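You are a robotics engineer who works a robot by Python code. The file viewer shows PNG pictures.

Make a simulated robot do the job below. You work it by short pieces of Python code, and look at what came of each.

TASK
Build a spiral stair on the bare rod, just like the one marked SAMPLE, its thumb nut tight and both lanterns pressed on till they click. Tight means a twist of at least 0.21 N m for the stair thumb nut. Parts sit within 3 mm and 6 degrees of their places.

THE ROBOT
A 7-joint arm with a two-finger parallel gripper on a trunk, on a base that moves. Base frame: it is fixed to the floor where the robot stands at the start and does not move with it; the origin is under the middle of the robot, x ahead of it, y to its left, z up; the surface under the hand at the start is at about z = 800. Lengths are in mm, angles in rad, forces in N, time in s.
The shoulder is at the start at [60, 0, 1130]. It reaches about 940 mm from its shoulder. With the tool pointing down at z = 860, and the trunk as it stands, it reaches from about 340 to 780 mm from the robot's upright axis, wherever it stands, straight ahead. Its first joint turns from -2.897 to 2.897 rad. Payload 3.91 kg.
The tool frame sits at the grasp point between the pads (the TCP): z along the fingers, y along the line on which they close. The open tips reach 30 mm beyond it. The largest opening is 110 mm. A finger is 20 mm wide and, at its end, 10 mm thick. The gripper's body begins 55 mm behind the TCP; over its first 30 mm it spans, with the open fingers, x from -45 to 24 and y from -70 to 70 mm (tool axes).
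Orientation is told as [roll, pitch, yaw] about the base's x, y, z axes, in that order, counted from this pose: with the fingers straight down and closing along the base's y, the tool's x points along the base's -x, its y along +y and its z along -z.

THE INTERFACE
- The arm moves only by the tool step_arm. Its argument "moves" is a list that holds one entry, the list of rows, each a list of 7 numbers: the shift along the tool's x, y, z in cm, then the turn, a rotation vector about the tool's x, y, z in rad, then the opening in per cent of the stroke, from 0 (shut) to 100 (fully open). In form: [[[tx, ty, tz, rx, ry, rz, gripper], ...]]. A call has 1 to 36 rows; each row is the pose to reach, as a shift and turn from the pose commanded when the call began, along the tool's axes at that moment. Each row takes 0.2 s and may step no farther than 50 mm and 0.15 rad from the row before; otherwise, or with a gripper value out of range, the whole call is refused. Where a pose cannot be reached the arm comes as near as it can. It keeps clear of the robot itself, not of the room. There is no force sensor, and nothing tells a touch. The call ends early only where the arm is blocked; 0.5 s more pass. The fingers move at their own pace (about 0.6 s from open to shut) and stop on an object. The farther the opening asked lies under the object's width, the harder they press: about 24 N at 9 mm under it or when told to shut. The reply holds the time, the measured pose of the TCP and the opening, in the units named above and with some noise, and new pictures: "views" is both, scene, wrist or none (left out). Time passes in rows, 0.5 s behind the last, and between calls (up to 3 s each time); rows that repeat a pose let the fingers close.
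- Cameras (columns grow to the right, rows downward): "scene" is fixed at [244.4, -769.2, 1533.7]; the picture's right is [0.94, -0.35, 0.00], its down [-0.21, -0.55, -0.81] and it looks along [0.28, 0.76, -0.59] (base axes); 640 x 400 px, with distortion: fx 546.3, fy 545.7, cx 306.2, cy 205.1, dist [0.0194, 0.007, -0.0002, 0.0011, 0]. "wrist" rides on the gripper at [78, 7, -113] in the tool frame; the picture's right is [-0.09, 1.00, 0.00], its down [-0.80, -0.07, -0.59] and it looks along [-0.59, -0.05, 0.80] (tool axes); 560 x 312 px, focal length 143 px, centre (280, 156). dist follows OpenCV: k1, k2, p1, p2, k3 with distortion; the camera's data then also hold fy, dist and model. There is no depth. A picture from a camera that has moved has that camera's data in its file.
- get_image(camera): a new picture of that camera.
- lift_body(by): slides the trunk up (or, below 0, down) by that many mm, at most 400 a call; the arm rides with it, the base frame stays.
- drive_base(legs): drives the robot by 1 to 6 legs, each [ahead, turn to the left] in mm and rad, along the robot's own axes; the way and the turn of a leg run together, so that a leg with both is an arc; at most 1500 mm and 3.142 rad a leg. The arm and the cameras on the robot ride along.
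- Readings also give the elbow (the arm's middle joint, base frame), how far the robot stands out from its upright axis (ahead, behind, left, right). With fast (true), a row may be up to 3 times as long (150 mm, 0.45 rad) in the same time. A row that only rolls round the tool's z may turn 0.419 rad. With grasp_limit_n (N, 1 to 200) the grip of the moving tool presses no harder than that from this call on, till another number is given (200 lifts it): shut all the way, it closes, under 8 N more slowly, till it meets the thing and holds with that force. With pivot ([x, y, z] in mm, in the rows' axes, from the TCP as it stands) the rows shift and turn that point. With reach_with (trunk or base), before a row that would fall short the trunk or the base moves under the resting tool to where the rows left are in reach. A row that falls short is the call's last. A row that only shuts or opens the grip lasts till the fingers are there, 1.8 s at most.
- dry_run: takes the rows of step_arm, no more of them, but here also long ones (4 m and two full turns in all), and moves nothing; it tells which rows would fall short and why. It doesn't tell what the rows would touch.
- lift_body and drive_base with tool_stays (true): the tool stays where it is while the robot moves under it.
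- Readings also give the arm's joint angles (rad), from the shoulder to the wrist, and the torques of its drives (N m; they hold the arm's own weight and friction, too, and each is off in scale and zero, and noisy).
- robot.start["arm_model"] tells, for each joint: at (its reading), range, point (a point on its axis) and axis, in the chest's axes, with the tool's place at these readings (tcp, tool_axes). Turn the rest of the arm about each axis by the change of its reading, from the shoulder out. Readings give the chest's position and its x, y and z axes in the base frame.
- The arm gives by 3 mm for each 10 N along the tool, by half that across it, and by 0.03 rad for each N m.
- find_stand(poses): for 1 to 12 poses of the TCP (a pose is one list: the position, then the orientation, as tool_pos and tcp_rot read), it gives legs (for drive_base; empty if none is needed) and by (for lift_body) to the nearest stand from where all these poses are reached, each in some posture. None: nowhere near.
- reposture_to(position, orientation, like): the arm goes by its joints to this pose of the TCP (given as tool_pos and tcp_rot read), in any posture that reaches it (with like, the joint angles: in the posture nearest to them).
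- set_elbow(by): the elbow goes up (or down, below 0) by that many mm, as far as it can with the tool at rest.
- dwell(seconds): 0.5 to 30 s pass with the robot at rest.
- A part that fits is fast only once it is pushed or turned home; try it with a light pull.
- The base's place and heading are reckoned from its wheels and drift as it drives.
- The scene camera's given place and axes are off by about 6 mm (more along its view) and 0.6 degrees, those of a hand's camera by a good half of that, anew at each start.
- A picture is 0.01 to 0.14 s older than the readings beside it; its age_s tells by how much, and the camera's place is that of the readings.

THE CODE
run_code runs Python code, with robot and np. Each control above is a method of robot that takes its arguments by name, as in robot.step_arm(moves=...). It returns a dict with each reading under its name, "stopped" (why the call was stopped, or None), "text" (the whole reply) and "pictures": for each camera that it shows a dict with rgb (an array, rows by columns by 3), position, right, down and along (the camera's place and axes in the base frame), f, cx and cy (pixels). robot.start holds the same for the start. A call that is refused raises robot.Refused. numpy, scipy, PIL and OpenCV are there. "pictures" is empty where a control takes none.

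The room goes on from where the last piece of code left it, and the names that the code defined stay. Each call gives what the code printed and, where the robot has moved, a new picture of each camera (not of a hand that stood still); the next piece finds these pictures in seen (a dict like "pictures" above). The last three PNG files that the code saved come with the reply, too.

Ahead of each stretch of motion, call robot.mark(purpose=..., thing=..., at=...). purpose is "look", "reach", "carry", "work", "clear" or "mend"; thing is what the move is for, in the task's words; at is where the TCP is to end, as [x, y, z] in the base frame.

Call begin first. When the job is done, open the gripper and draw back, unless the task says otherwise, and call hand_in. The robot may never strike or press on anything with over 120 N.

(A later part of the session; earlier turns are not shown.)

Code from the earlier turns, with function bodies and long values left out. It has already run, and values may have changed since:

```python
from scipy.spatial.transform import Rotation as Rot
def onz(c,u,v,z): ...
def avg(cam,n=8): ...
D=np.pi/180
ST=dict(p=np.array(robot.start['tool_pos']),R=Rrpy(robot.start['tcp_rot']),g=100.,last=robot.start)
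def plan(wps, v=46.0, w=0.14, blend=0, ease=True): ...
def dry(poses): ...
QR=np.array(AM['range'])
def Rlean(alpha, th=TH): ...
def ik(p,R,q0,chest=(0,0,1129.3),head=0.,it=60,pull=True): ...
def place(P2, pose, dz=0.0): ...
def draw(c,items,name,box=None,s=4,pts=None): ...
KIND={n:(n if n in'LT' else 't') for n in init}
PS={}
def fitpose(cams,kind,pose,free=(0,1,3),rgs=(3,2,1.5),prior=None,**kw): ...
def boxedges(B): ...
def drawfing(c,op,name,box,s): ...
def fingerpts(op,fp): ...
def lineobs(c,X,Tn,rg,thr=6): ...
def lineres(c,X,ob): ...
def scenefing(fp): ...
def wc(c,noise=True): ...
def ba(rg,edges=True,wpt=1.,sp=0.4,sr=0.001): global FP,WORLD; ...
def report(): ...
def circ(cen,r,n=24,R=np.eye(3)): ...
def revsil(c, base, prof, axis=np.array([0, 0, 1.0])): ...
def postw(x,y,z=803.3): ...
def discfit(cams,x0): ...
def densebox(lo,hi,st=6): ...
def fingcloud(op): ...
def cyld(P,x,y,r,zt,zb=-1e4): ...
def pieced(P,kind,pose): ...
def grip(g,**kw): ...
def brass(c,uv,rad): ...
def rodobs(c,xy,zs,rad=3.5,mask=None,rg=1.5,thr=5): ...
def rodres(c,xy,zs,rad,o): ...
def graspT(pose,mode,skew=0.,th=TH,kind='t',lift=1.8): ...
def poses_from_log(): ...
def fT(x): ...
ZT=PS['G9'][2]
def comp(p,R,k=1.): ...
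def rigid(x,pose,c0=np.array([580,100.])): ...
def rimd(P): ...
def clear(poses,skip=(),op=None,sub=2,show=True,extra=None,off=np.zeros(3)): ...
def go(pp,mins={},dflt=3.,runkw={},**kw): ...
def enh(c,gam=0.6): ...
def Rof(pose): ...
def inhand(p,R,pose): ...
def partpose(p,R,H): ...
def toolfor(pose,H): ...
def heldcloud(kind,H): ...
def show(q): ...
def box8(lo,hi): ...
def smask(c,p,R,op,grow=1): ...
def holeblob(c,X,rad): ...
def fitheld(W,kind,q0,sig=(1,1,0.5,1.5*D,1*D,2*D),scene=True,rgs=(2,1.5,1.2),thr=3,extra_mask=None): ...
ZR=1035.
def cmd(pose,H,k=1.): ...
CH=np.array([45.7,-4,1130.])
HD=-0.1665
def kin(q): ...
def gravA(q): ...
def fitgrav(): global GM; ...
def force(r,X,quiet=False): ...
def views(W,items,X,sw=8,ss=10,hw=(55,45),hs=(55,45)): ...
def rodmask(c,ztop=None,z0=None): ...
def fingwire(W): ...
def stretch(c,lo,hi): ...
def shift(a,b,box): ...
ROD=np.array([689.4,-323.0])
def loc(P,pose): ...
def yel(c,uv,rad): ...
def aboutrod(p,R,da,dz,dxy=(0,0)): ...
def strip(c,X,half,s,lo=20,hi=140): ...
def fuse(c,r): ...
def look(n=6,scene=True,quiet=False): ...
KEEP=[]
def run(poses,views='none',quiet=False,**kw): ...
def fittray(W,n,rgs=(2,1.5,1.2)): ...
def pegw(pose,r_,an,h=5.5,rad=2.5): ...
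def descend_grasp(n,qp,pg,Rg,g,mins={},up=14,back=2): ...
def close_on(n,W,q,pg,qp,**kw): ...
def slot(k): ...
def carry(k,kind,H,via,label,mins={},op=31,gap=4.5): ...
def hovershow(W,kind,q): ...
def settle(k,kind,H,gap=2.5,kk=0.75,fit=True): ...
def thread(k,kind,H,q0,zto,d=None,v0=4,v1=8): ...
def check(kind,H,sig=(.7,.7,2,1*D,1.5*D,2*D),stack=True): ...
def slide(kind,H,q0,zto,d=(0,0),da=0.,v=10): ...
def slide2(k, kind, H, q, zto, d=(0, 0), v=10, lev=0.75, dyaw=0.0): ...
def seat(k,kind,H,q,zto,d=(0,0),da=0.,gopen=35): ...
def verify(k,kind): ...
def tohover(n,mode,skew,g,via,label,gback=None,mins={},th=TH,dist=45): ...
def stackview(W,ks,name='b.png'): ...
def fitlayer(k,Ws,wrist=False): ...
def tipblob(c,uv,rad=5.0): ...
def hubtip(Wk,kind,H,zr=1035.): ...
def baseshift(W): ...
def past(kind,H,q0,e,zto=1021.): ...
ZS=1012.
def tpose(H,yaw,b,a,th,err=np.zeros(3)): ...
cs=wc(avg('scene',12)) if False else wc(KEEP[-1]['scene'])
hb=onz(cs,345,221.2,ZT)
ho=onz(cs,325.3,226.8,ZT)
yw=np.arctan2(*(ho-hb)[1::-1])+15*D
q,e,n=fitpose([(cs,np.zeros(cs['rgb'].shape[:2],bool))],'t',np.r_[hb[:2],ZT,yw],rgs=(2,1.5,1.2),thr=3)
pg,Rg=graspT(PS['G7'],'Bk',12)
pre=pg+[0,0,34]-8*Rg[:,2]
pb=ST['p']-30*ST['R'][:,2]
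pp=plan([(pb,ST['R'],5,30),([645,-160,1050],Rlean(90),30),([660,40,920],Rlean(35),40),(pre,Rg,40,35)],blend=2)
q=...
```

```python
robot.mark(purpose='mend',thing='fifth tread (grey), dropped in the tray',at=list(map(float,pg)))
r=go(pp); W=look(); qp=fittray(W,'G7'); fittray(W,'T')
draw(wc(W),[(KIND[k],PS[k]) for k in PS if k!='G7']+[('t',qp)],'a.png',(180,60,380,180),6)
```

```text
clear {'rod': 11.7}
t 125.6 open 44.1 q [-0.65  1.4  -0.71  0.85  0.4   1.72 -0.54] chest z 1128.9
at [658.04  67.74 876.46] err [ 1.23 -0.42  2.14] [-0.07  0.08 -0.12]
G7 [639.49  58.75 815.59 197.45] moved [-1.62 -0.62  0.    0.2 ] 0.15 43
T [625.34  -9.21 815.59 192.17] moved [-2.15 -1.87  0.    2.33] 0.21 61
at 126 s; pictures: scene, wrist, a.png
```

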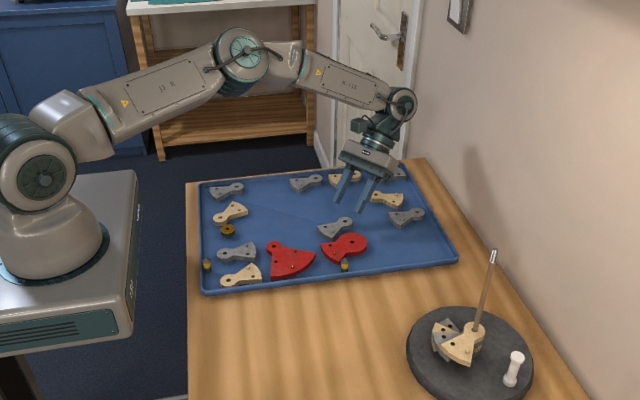

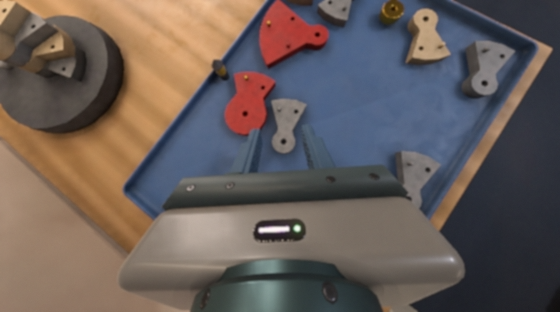

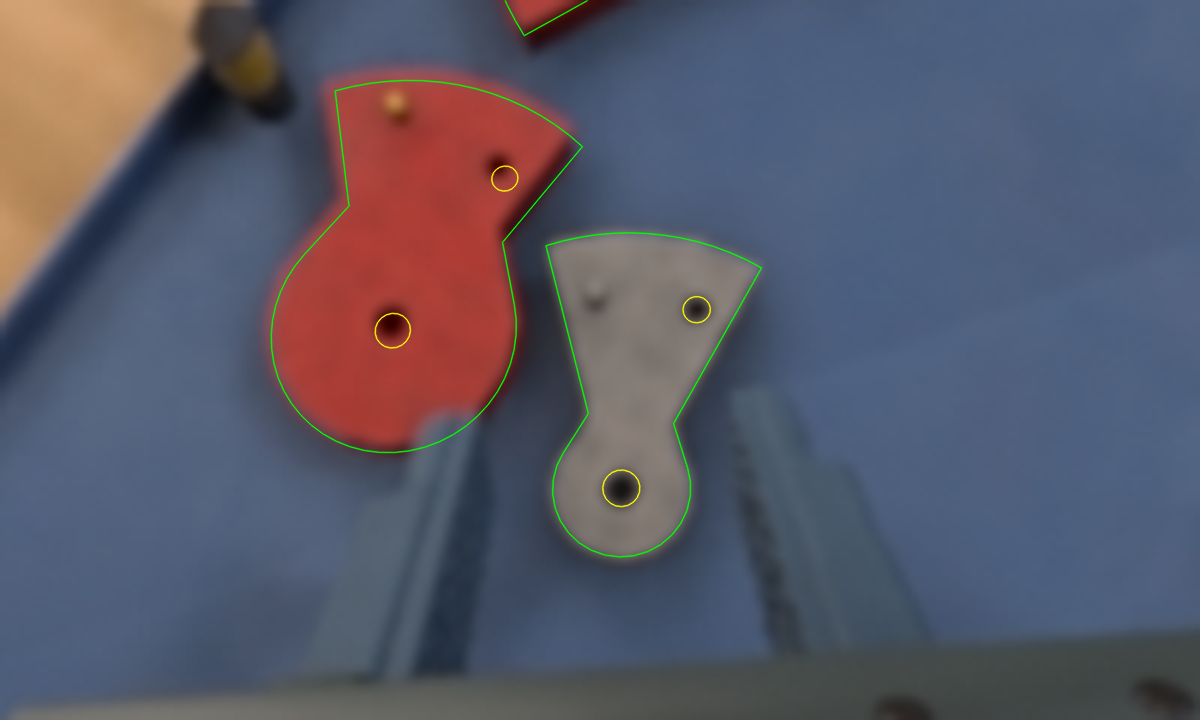

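```python
PS['T']=fittray(W,'T')
pg,Rg=graspT(qp,'Bk',12)
W,q=descend_grasp('G7',qp,pg,Rg,35)
W,q,H=close_on('G7',W,q,pg,qp)
views(W,[('t',np.r_[q[:2],ZT,q[3]])],place(np.array([[20.,0]]),q)[0],hw=(62,45))
```

```text
T [625.34  -9.21 815.59 192.17] moved [-2.15 -1.87  0.    2.33] 0.21 61
clear {'floor': 1.8, 'G7': 3.3, 'T': 9.3}
t 126.8 open 39.0 q [-0.65  1.46 -0.68  0.86  0.41  1.66 -0.53] chest z 1129.0
at [649.89  67.07 834.82] err [0.62 1.69 2.58] [-0.1   0.13  0.05]
off target [-0.61  2.11  0.45]
G7 [639.88  59.11 815.59 197.35] moved [ 0.4   0.36  0.   -0.1 ] 0.22 39
centre by [ 1.   -1.75 -0.45]
t 127.5 open 30.3 q [-0.64  1.46 -0.68  0.85  0.41  1.66 -0.53] chest z 1129.2
at [650.47  65.51 834.49] err [0.21 1.88 2.69] [-0.06  0.22  0.06]
fit [639.01  59.07 815.62 198.64   0.02  -0.05] d [-0.88 -0.03  0.04  1.29  0.02 -0.05] sd [0.19 0.19 0.19 0.3  0.2  0.19] [31] 0.4
H [-2.92  0.05 22.84] corner z 805.52
at 128 s; pictures: scene, wrist, a.png, b.png
```

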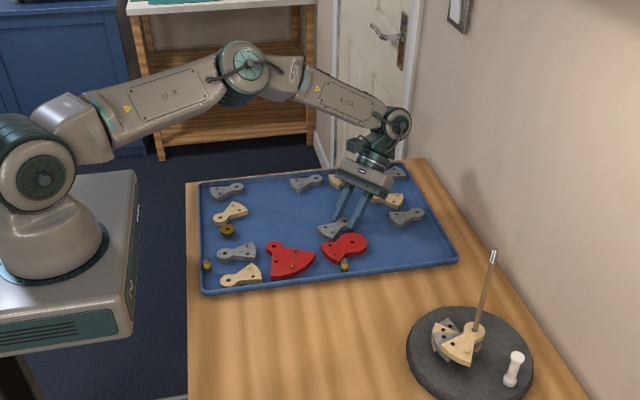

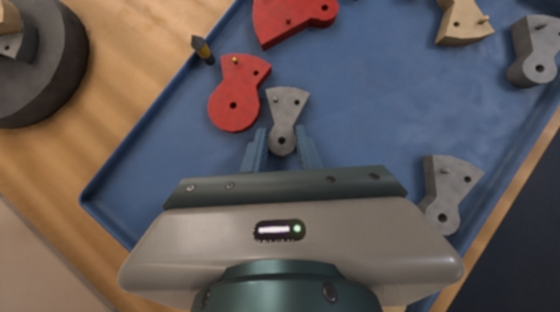

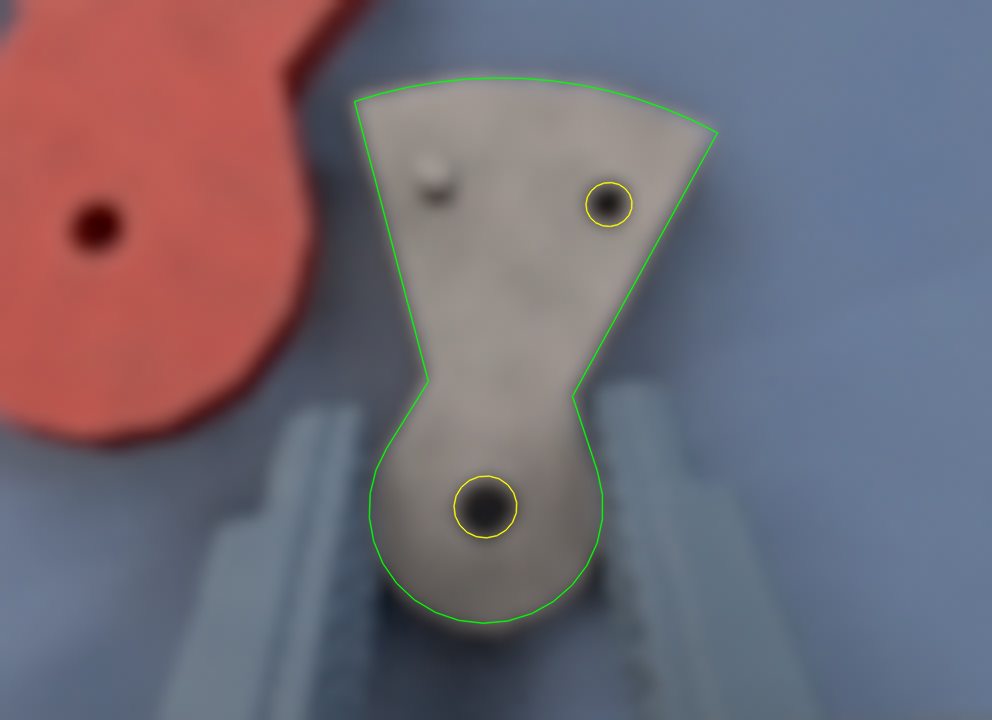

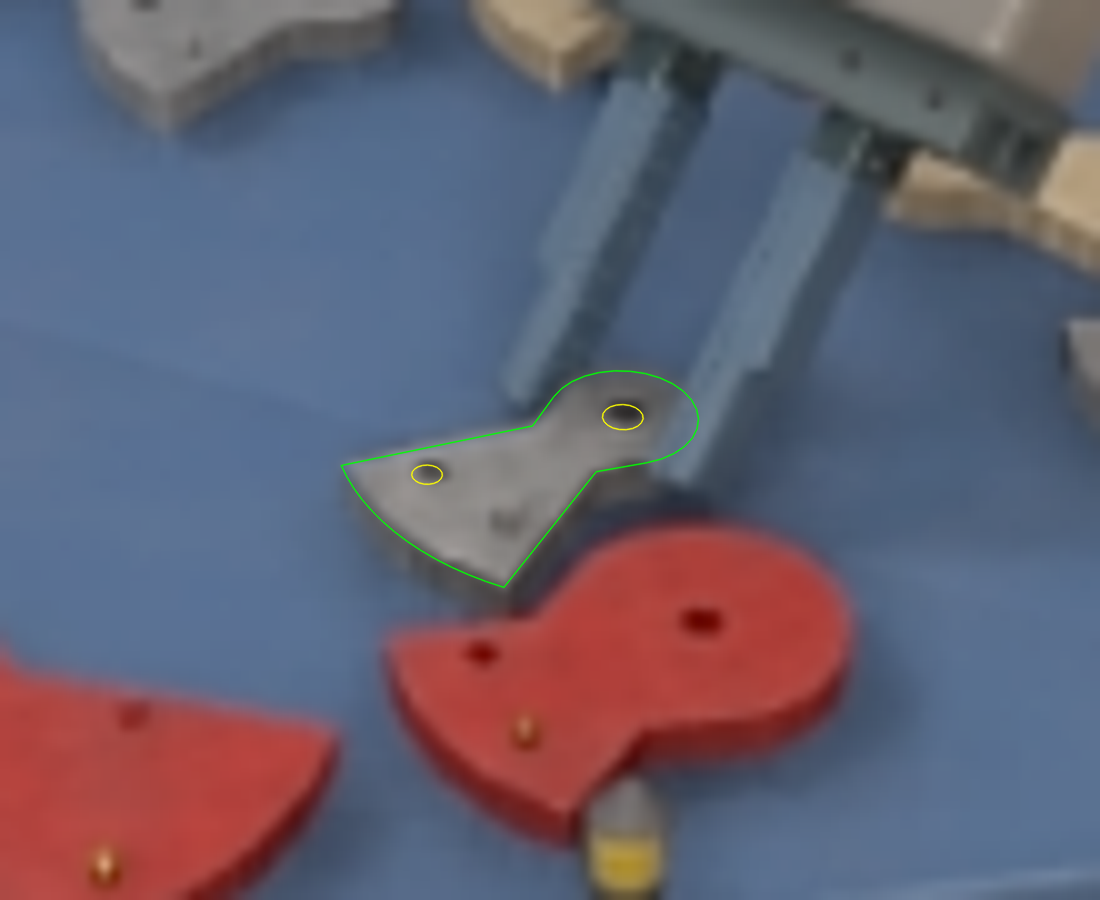

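```python
W2=look(); q2,obs=fitheld(W2,'t',q,sig=(1,1,0.2,2*D,.2*D,.2*D),scene=False,thr=2.5)
assert abs(q2[3]-q[3])<0.7*D
EH=np.array([-0.2,0.8,1.5]); PS.pop('G7')
W,q0=carry(5,'t',H,[([655,10,960],Rlean(40),0),([690,-200,1078],Rlean(62),0)],'fifth tread (grey)',op=30.3)
q,obs=fitheld(W,'t',q0); print('off rod H',(q0[:2]-ROD).round(2),'fit',(q[:2]-ROD).round(2)); hovershow(W,'t',q)
```

```text
at [650.47  65.51 834.49] err [0.21 1.88 2.69] [-0.06  0.22  0.06]
fit [638.99  59.14 815.63 198.76   0.05  -0.07] d [-0.02  0.06  0.01  0.12  0.03 -0.01] sd [0.19 0.19 0.2  0.31 0.2  0.19] [31] 0.31
held-rod 20.0 rows 16
clear {'floor': 2.1, 'T': 6.6, 'rod': 11.7}
t 131.1 open 30.3 q [-0.27  1.08 -0.84  1.03 -0.02  1.23 -1.54] chest z 1131.0
at [ 694.77 -311.48 1069.83] err [-0.1   0.27  0.94] [ 0.08 -0.15  0.09]
by H [ 689.56 -323.51 1050.91  235.79    0.07    0.15]
fit [ 689.53 -323.49 1051.57  237.3     0.25    2.45] d [-0.04  0.02  0.67  1.51  0.18  2.3 ] sd [0.24 0.17 0.24 0.36 0.56 0.33] [29, 51] 0.71
off rod H [ 0.16 -0.51] fit [ 0.13 -0.49]
at 131 s; pictures: scene, wrist, c.png, a.png, b.png
```

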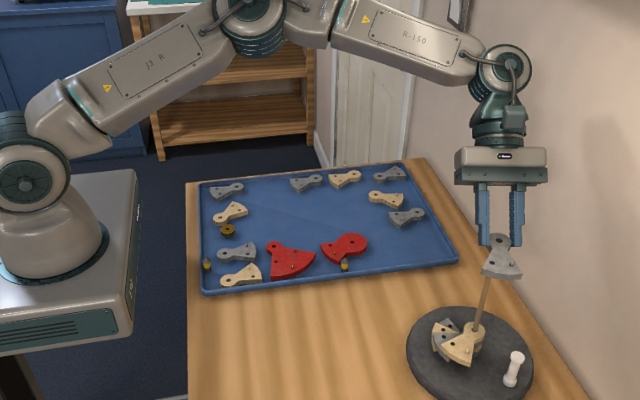

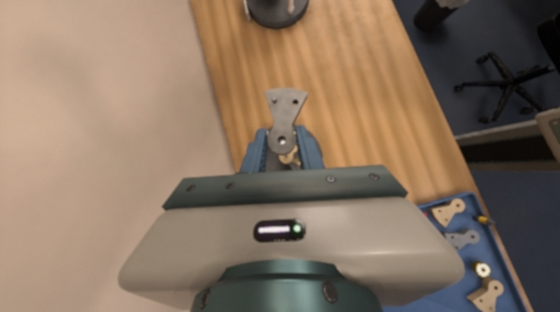

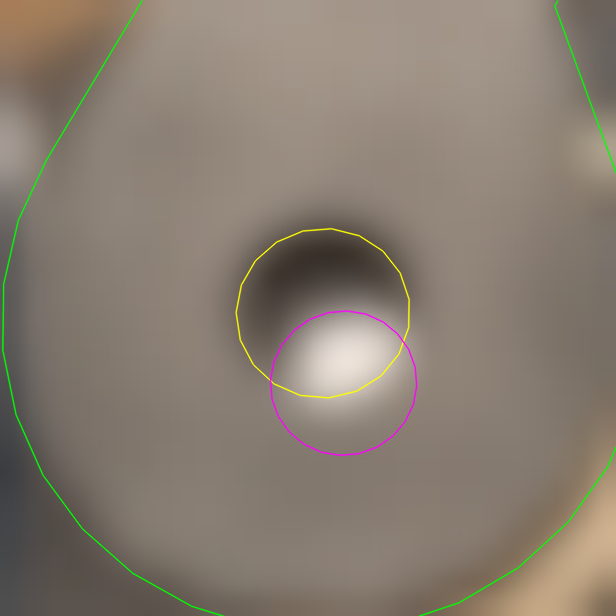

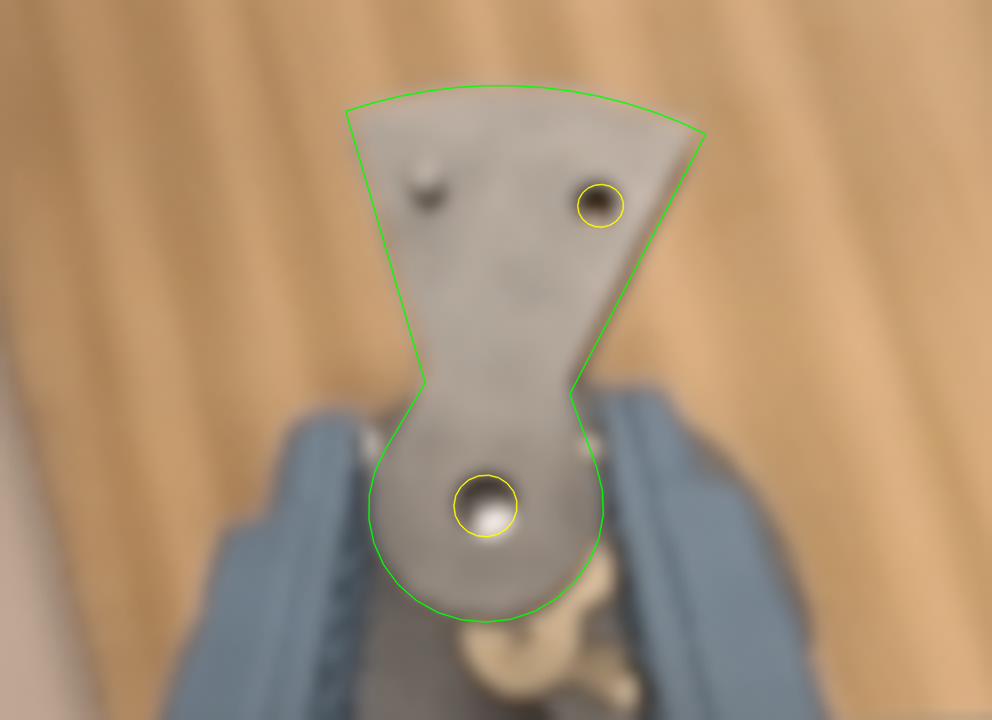

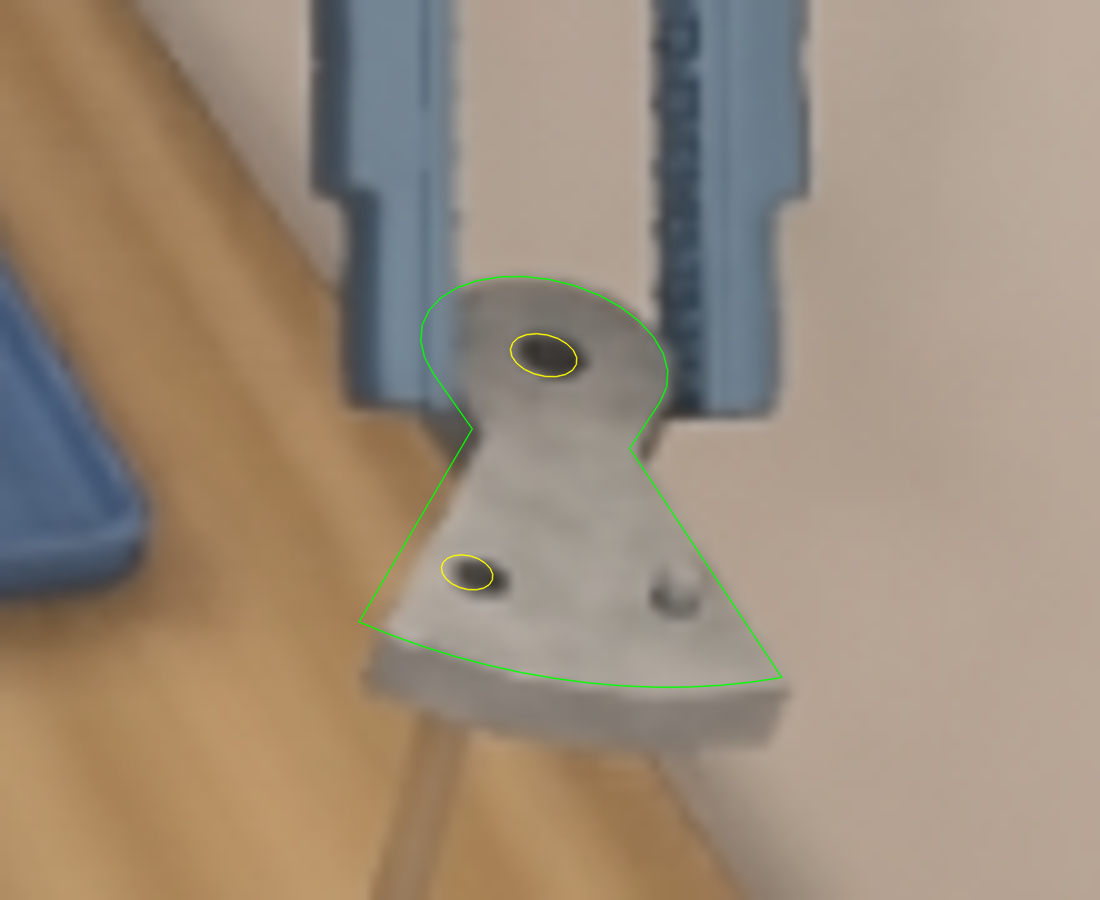

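```python
q,obs=fitheld(W,'t',q,sig=(1,1,1,4*D,2*D,4*D)); q,obs=fitheld(W,'t',q,sig=(1,1,1,4*D,2*D,4*D),rgs=(1.5,1.2))
hovershow(W,'t',q)
W2=look(); q2,obs=fitheld(W2,'t',q,sig=(1,1,1,4*D,2*D,4*D),rgs=(1.5,1.2))
```

```text
fit [ 689.24 -323.47 1051.86  237.71    0.45    2.89] d [-0.28  0.02  0.29  0.41  0.19  0.44] sd [0.25 0.17 0.28 0.37 0.63 0.36] [28, 50] 0.64
fit [ 689.34 -323.5  1051.95  237.54    0.3     2.9 ] d [ 0.1  -0.03  0.09 -0.18 -0.14  0.01] sd [0.25 0.17 0.28 0.37 0.63 0.36] [29, 52] 0.67
at [ 694.77 -311.48 1069.83] err [-0.1   0.27  0.94] [ 0.08 -0.15  0.09]
fit [ 689.32 -323.49 1051.95  237.56    0.35    2.9 ] d [-0.02  0.01  0.01  0.02  0.05  0.01] sd [0.25 0.17 0.29 0.37 0.63 0.36] [29, 51] 0.67
at 131 s; pictures: c.png, a.png, b.png
```

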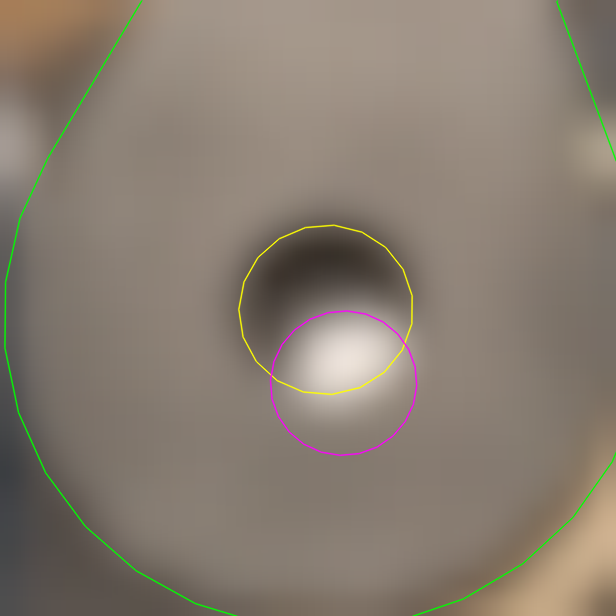

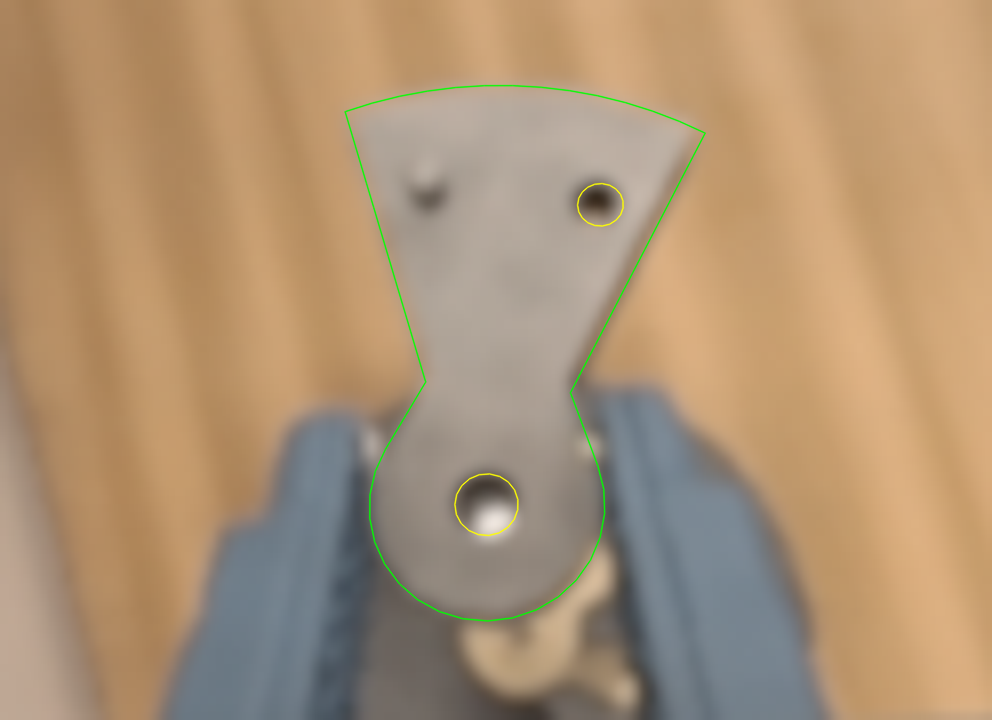

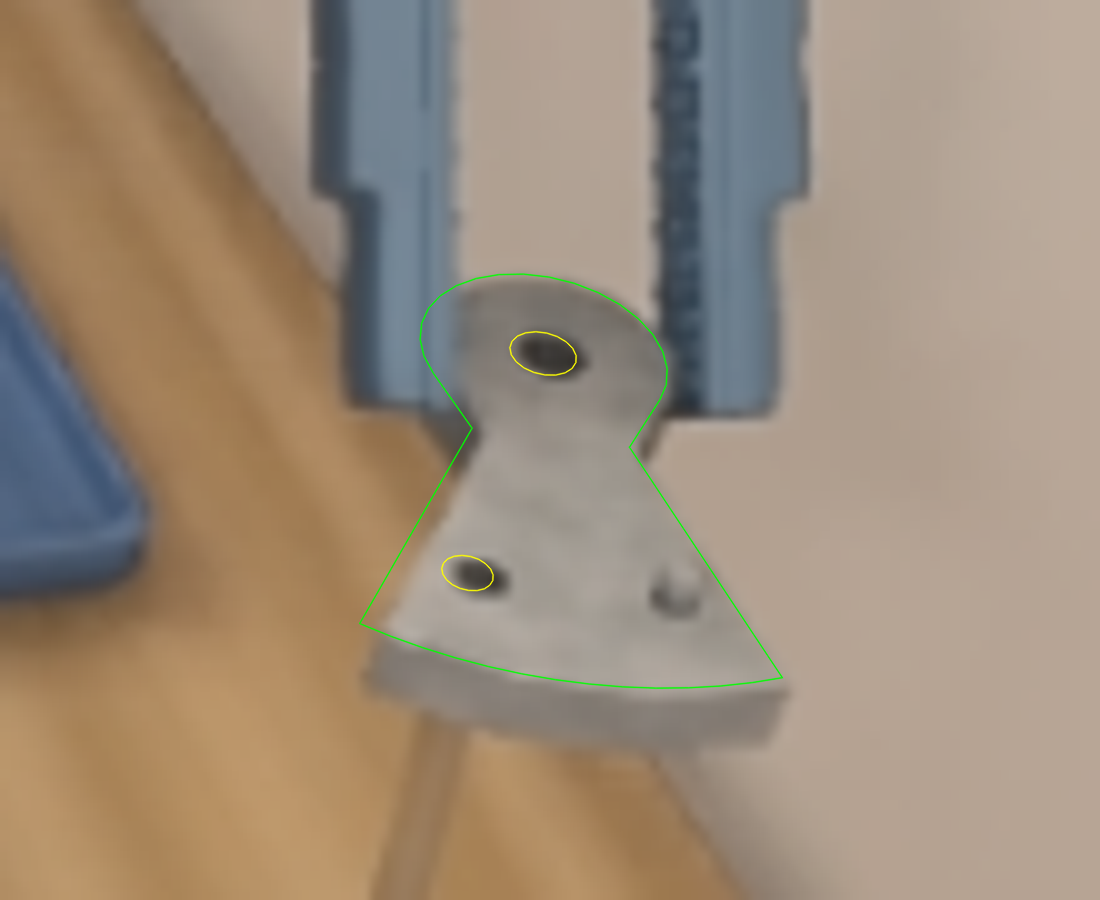

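```python
q3=q.copy(); q3[3]+=1.5*D; q3[2]-=0.5
q3,obs=fitheld(W,'t',q3,sig=(1,1,1,4*D,2*D,4*D),rgs=(1.2,1.0))
hovershow(W,'t',q3)
```

```text
fit [ 688.86 -323.9  1051.8   239.12    0.37    3.56] d [-0.48 -0.4   0.36  0.09  0.07  0.67] sd [0.28 0.17 0.28 0.41 0.66 0.36] [26, 55] 0.89
at 131 s; pictures: c.png, a.png, b.png
```

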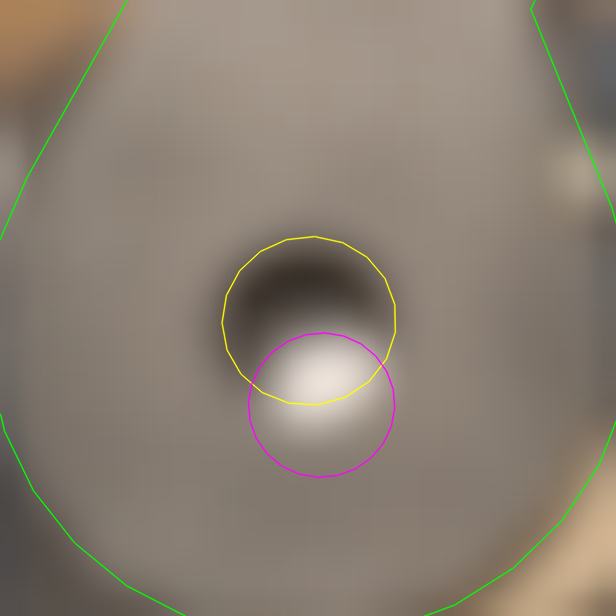

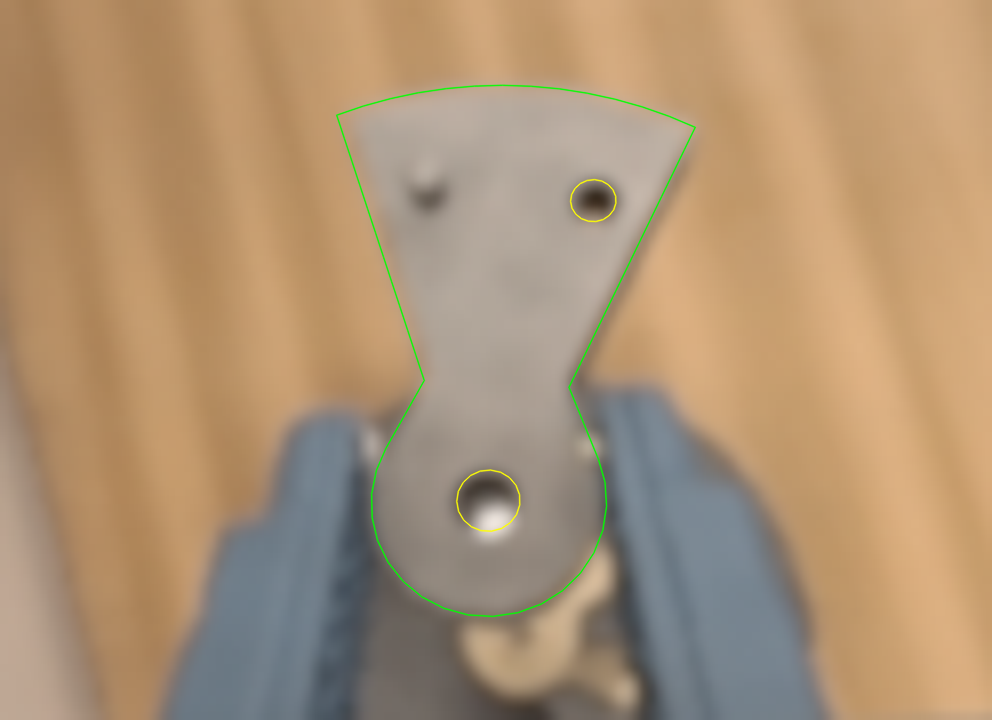

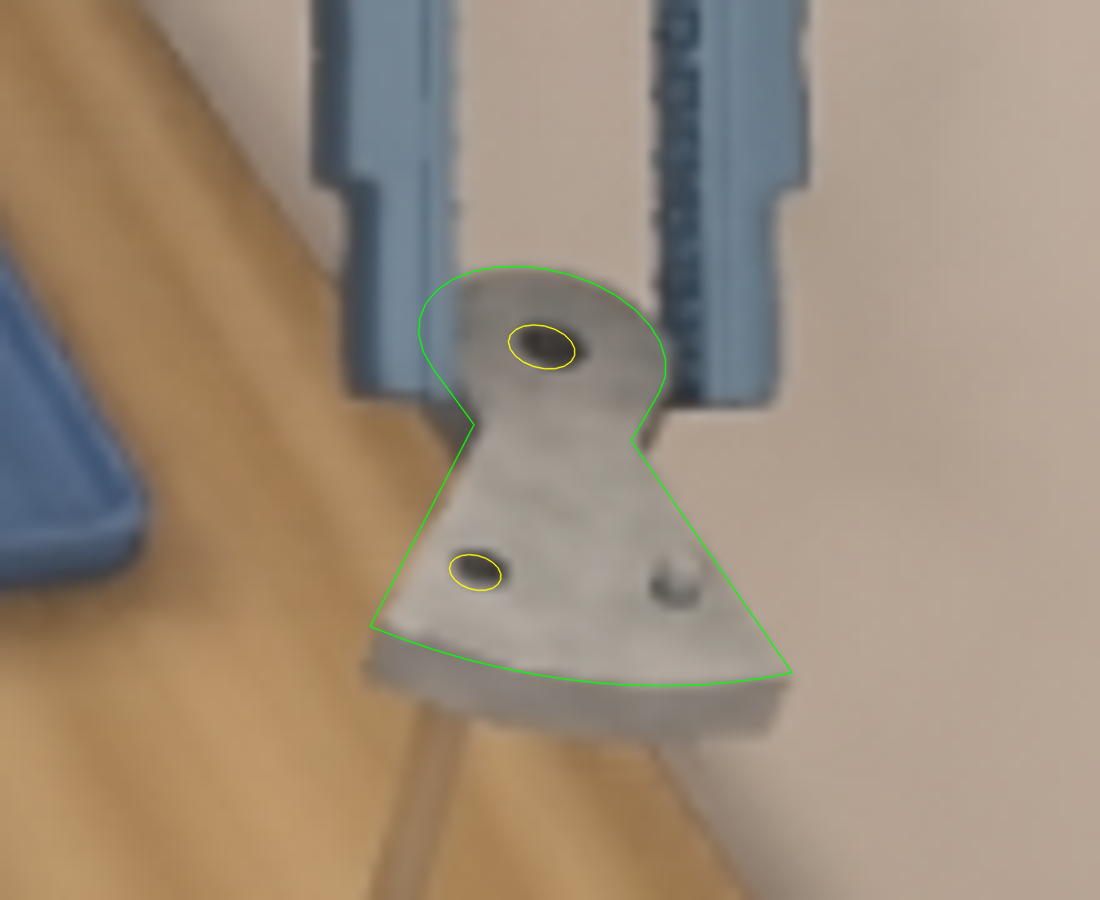

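```python
def botc(q): return np.r_[q[:3]]-12*Rof(q)[:,2]
def enter(k,kind,H,dyaw=0.,zb=1029.5):
    yw=slot(k)[3]+dyaw; er=ST['err']*0.7+0.3*np.array([0.1,0.6,0.6]); a=np.array([1.,0]); Rc=Rot.from_rotvec(-0.7*ST['rerr']).as_matrix()
    w=[]
    for z,v in((ZR+1.5,2.5),(zb,4)):
        p,R=tpose(H,yw,np.r_[ROD+RO,z],a,0,er); w.append((p,Rc@R,0,v))
    r=go(plan(w,blend=0.7,w=0.05),op=ST['last']['opening'],off=ST['err']); W,q0,q,F=check(kind,H); print('bottom',(botc(q0)-np.r_[ROD,0]).round(2)); return W,q0,q,F
def tiltpass(k,kind,H,dyaw=0.,a=(-0.87,0.49),th=5.5,bias=1.8,er=None):
    yw=slot(k)[3]+dyaw; a=np.array(a); er=ST['err']*[0.7,0.7,0.5]+[0.05,0.2,0.25] if er is None else er; C=ROD+RO
    w=[(*tpose(H,yw,np.r_[C+bias*a,ZS+4.5],a,th*D,er),0,5),(*tpose(H,yw,np.r_[C+bias*a,ZS-3.5],a,th*D,er),0,3),
       (*tpose(H,yw,np.r_[C+0.3*a,ZS-4],a,2.5*D,er),0,1.5),(*tpose(H,yw,np.r_[C,ZS-5],a,0,er),0,1.5)]
    pp=plan(w,blend=0.6,w=0.05); r=go(pp,op=ST['last']['opening'],off=ST['err'],mins={'t15':1,'t14':1}); W,q0,q,F=check(kind,H); print('rows',len(pp),'bottom',(botc(q0)-np.r_[ROD,ZS]).round(2)); return W,q0,q,F
RO=np.array([0.1,0.3])
H=inhand(W['p'],W['R'],np.r_[689.6,-323.55,1051.5,238.0*D,0.3*D,2.8*D])
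W,q0,q,F=enter(5,'t',H,0.7*D); hovershow(W,'t',q)
```

```text
clear {'rod': 10.9}
t 132.4 open 30.3 q [-0.27  1.13 -0.85  1.   -0.03  1.27 -1.51] chest z 1131.0
at [ 695.19 -309.47 1059.03] err [-0.42  1.01  0.68] [0.23 0.09 0.  ]
by H [ 689.05 -322.01 1041.33  236.34   -0.25    0.04] off rod [-0.35  0.99]
F on hand [ 0.  -0.2 -0.4] dtau [-0.01 -0.4   0.08 -0.21 -0.04  0.04 -0.  ]
fit [ 689.07 -322.71 1041.51  235.74    0.04    0.48] d [ 0.02 -0.7   0.18 -0.6   0.29  0.44] sd [0.22 0.18 0.28 0.34 0.62 0.35] [30, 49] 0.77
bottom [  -0.39    1.03 1029.33]
at 132 s; pictures: scene, wrist, c.png, a.png, b.png
```

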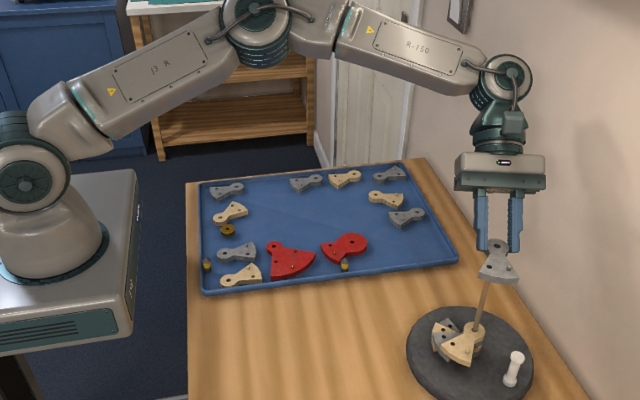

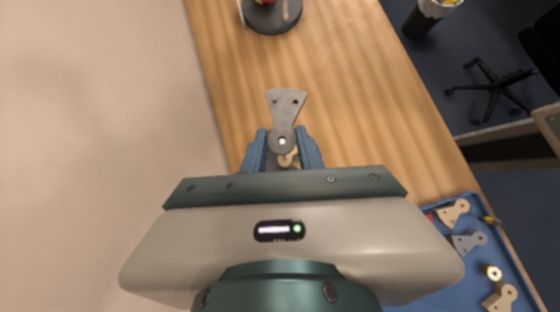

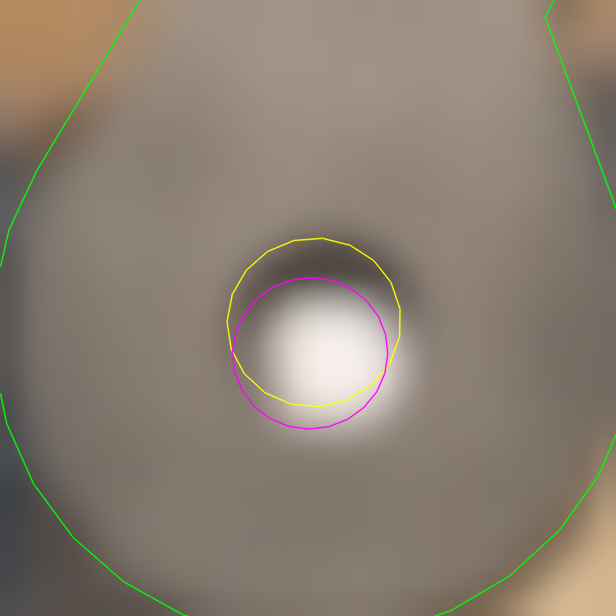

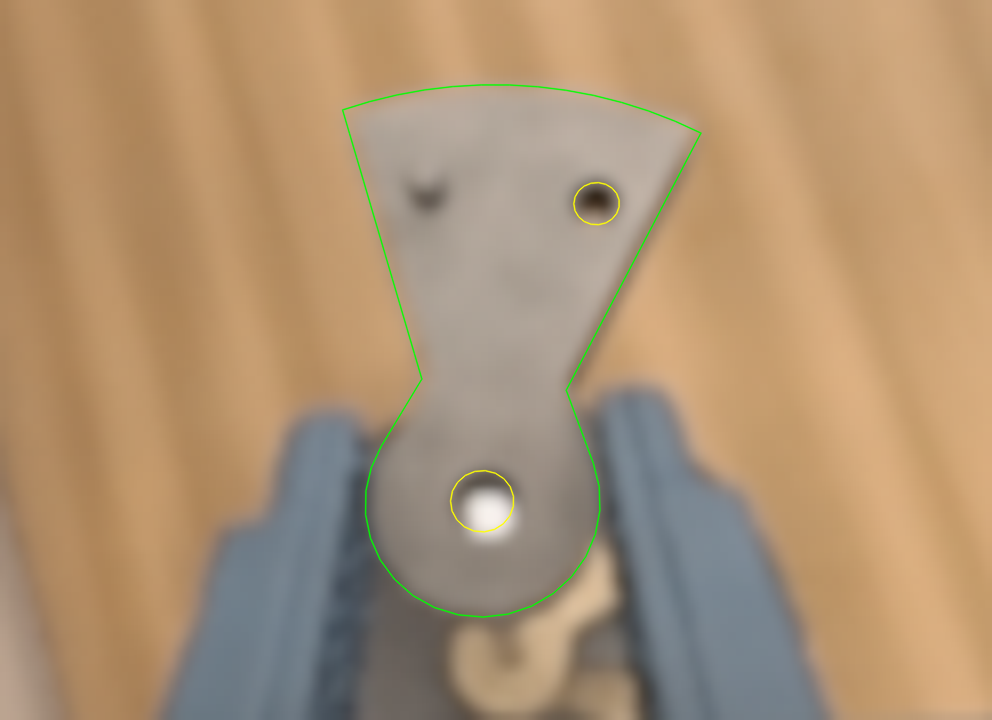

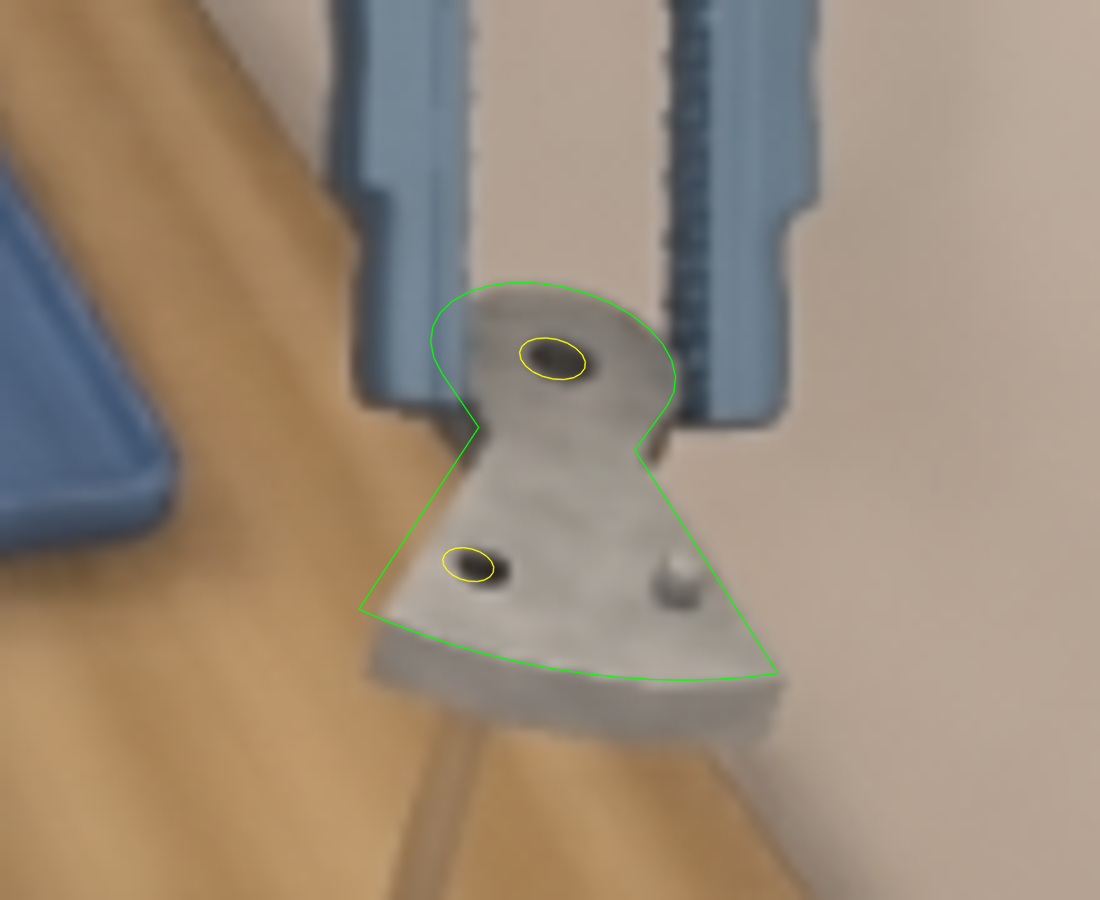

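```python
W,q0,q,F=tiltpass(5,'t',H,0.7*D,bias=2.3,er=np.array([-0.1,0.5,0.6])); hovershow(W,'t',q)
```

```text
clear {'rod': 6.2}
t 134.9 open 30.3 q [-0.27  1.15 -0.84  1.01 -0.03  1.24 -1.48] chest z 1131.0
at [ 696.11 -309.04 1037.48] err [0.44 1.56 1.39] [-0.17 -0.08 -0.13]
by H [ 690.04 -321.68 1019.82  236.27    0.16   -0.09] off rod [0.64 1.32]
F on hand [ 0.1 -0.2 -0.2] dtau [-0.01 -0.26  0.24 -0.   -0.06  0.04 -0.01]
fit [ 689.3  -322.32 1019.39  237.37   -0.12    0.41] d [-0.74 -0.64 -0.43  1.1  -0.28  0.51] sd [0.22 0.16 0.39 0.34 0.59 0.44] [26, 60] 0.76
rows 11 bottom [ 0.65  1.29 -4.18]
at 135 s; pictures: scene, wrist, c.png, a.png, b.png
```

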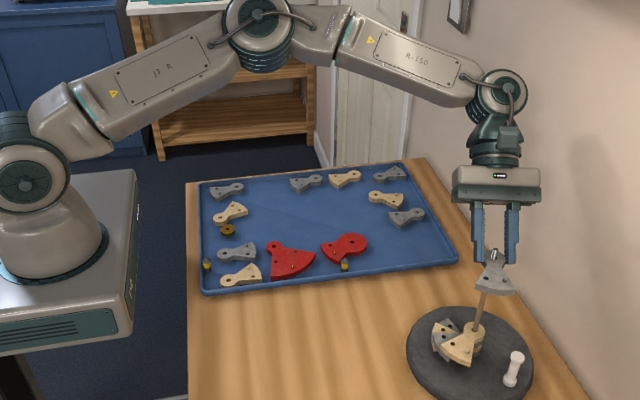

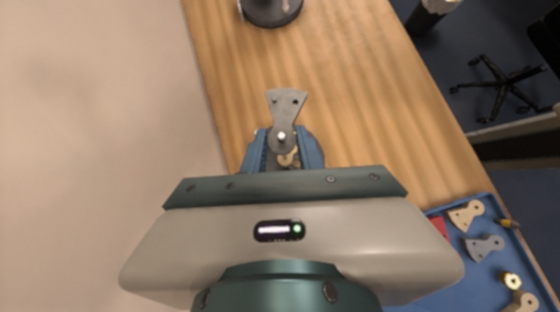

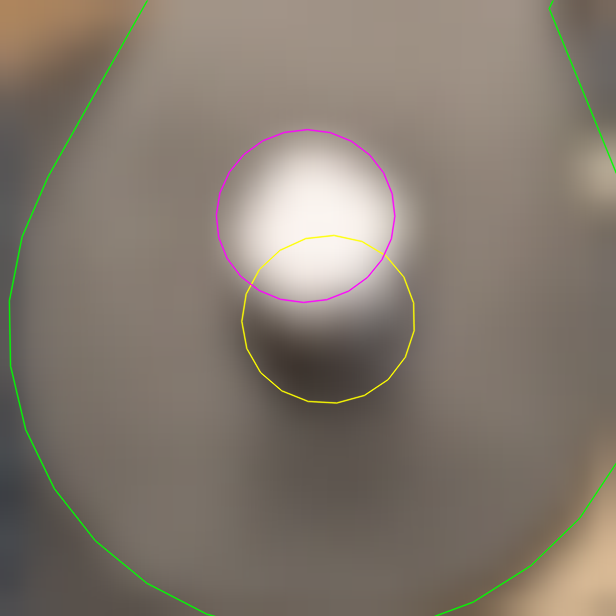

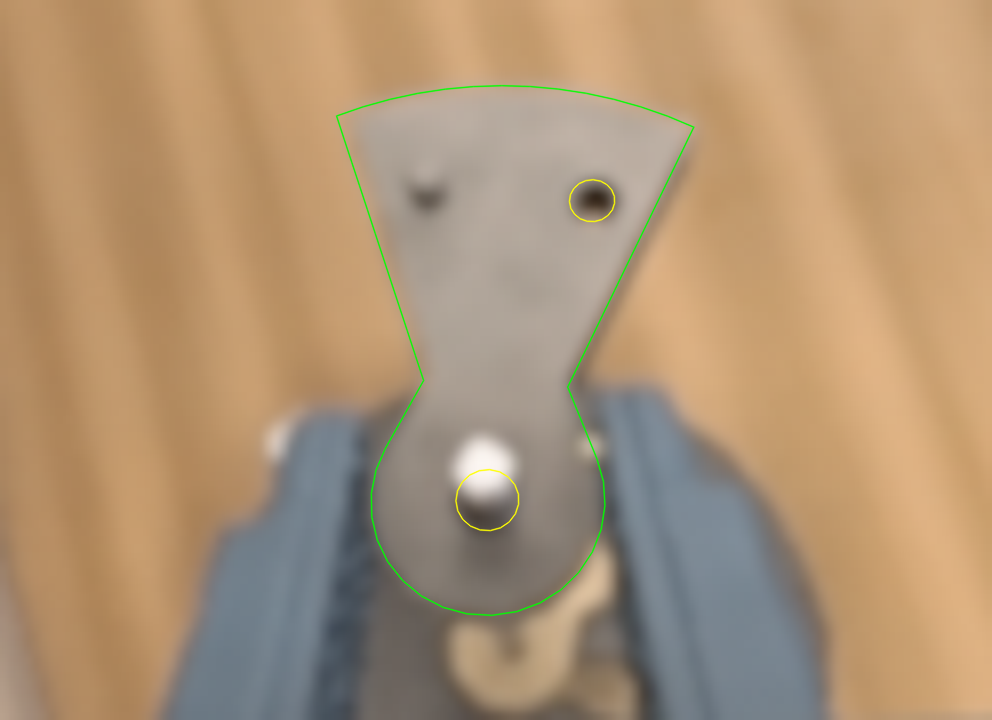

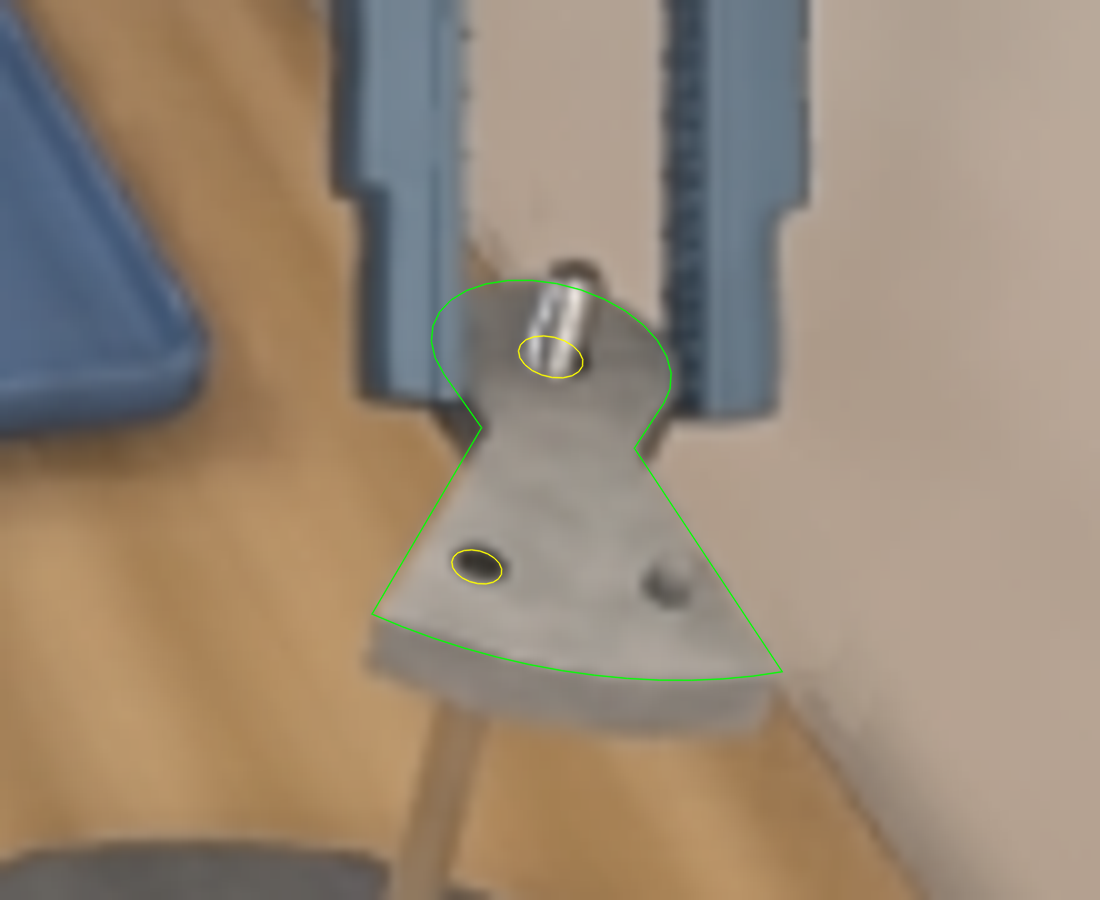

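```python
qm=q0.copy(); qm[3]=236.4*D
W,q0,q,F=slide2(5,'t',H,qm,slot(5)[2]+8.5,v=14,lev=0.3,dyaw=0.7*D)
print('dyaw',((q[3]-slot(5)[3])/D+180)%360-180)
views(W,[('t',q),('t',slot(4))],place(np.array([[20.,0]]),q)[0],hw=(62,45))
```

```text
clear {'t4': 9.6, 'rod': 10.9}
t 137.6 open 30.3 q [-0.26  1.35 -0.8   1.    0.02  1.11 -1.37] chest z 1129.5
at [ 695.07 -309.66  903.75] err [-0.61  0.96 -0.32] [-0.2  -0.03 -0.14]
by H [ 688.97 -322.29  886.1   236.26    0.09   -0.12] off rod [-0.43  0.71]
F on hand [-0.  -0.6 -0.7] dtau [-0.42 -0.37  0.05 -0.11 -0.07  0.05  0.04]
fit [ 688.74 -322.87  884.5   238.3    -2.4    -0.18] d [-0.23 -0.58 -1.59  2.05 -2.49 -0.05] sd [0.24 0.19 0.5  0.37 0.91 0.57] [10, 55] 0.64
dyaw 2.6020029059166063
at 138 s; pictures: scene, wrist, a.png, b.png
```

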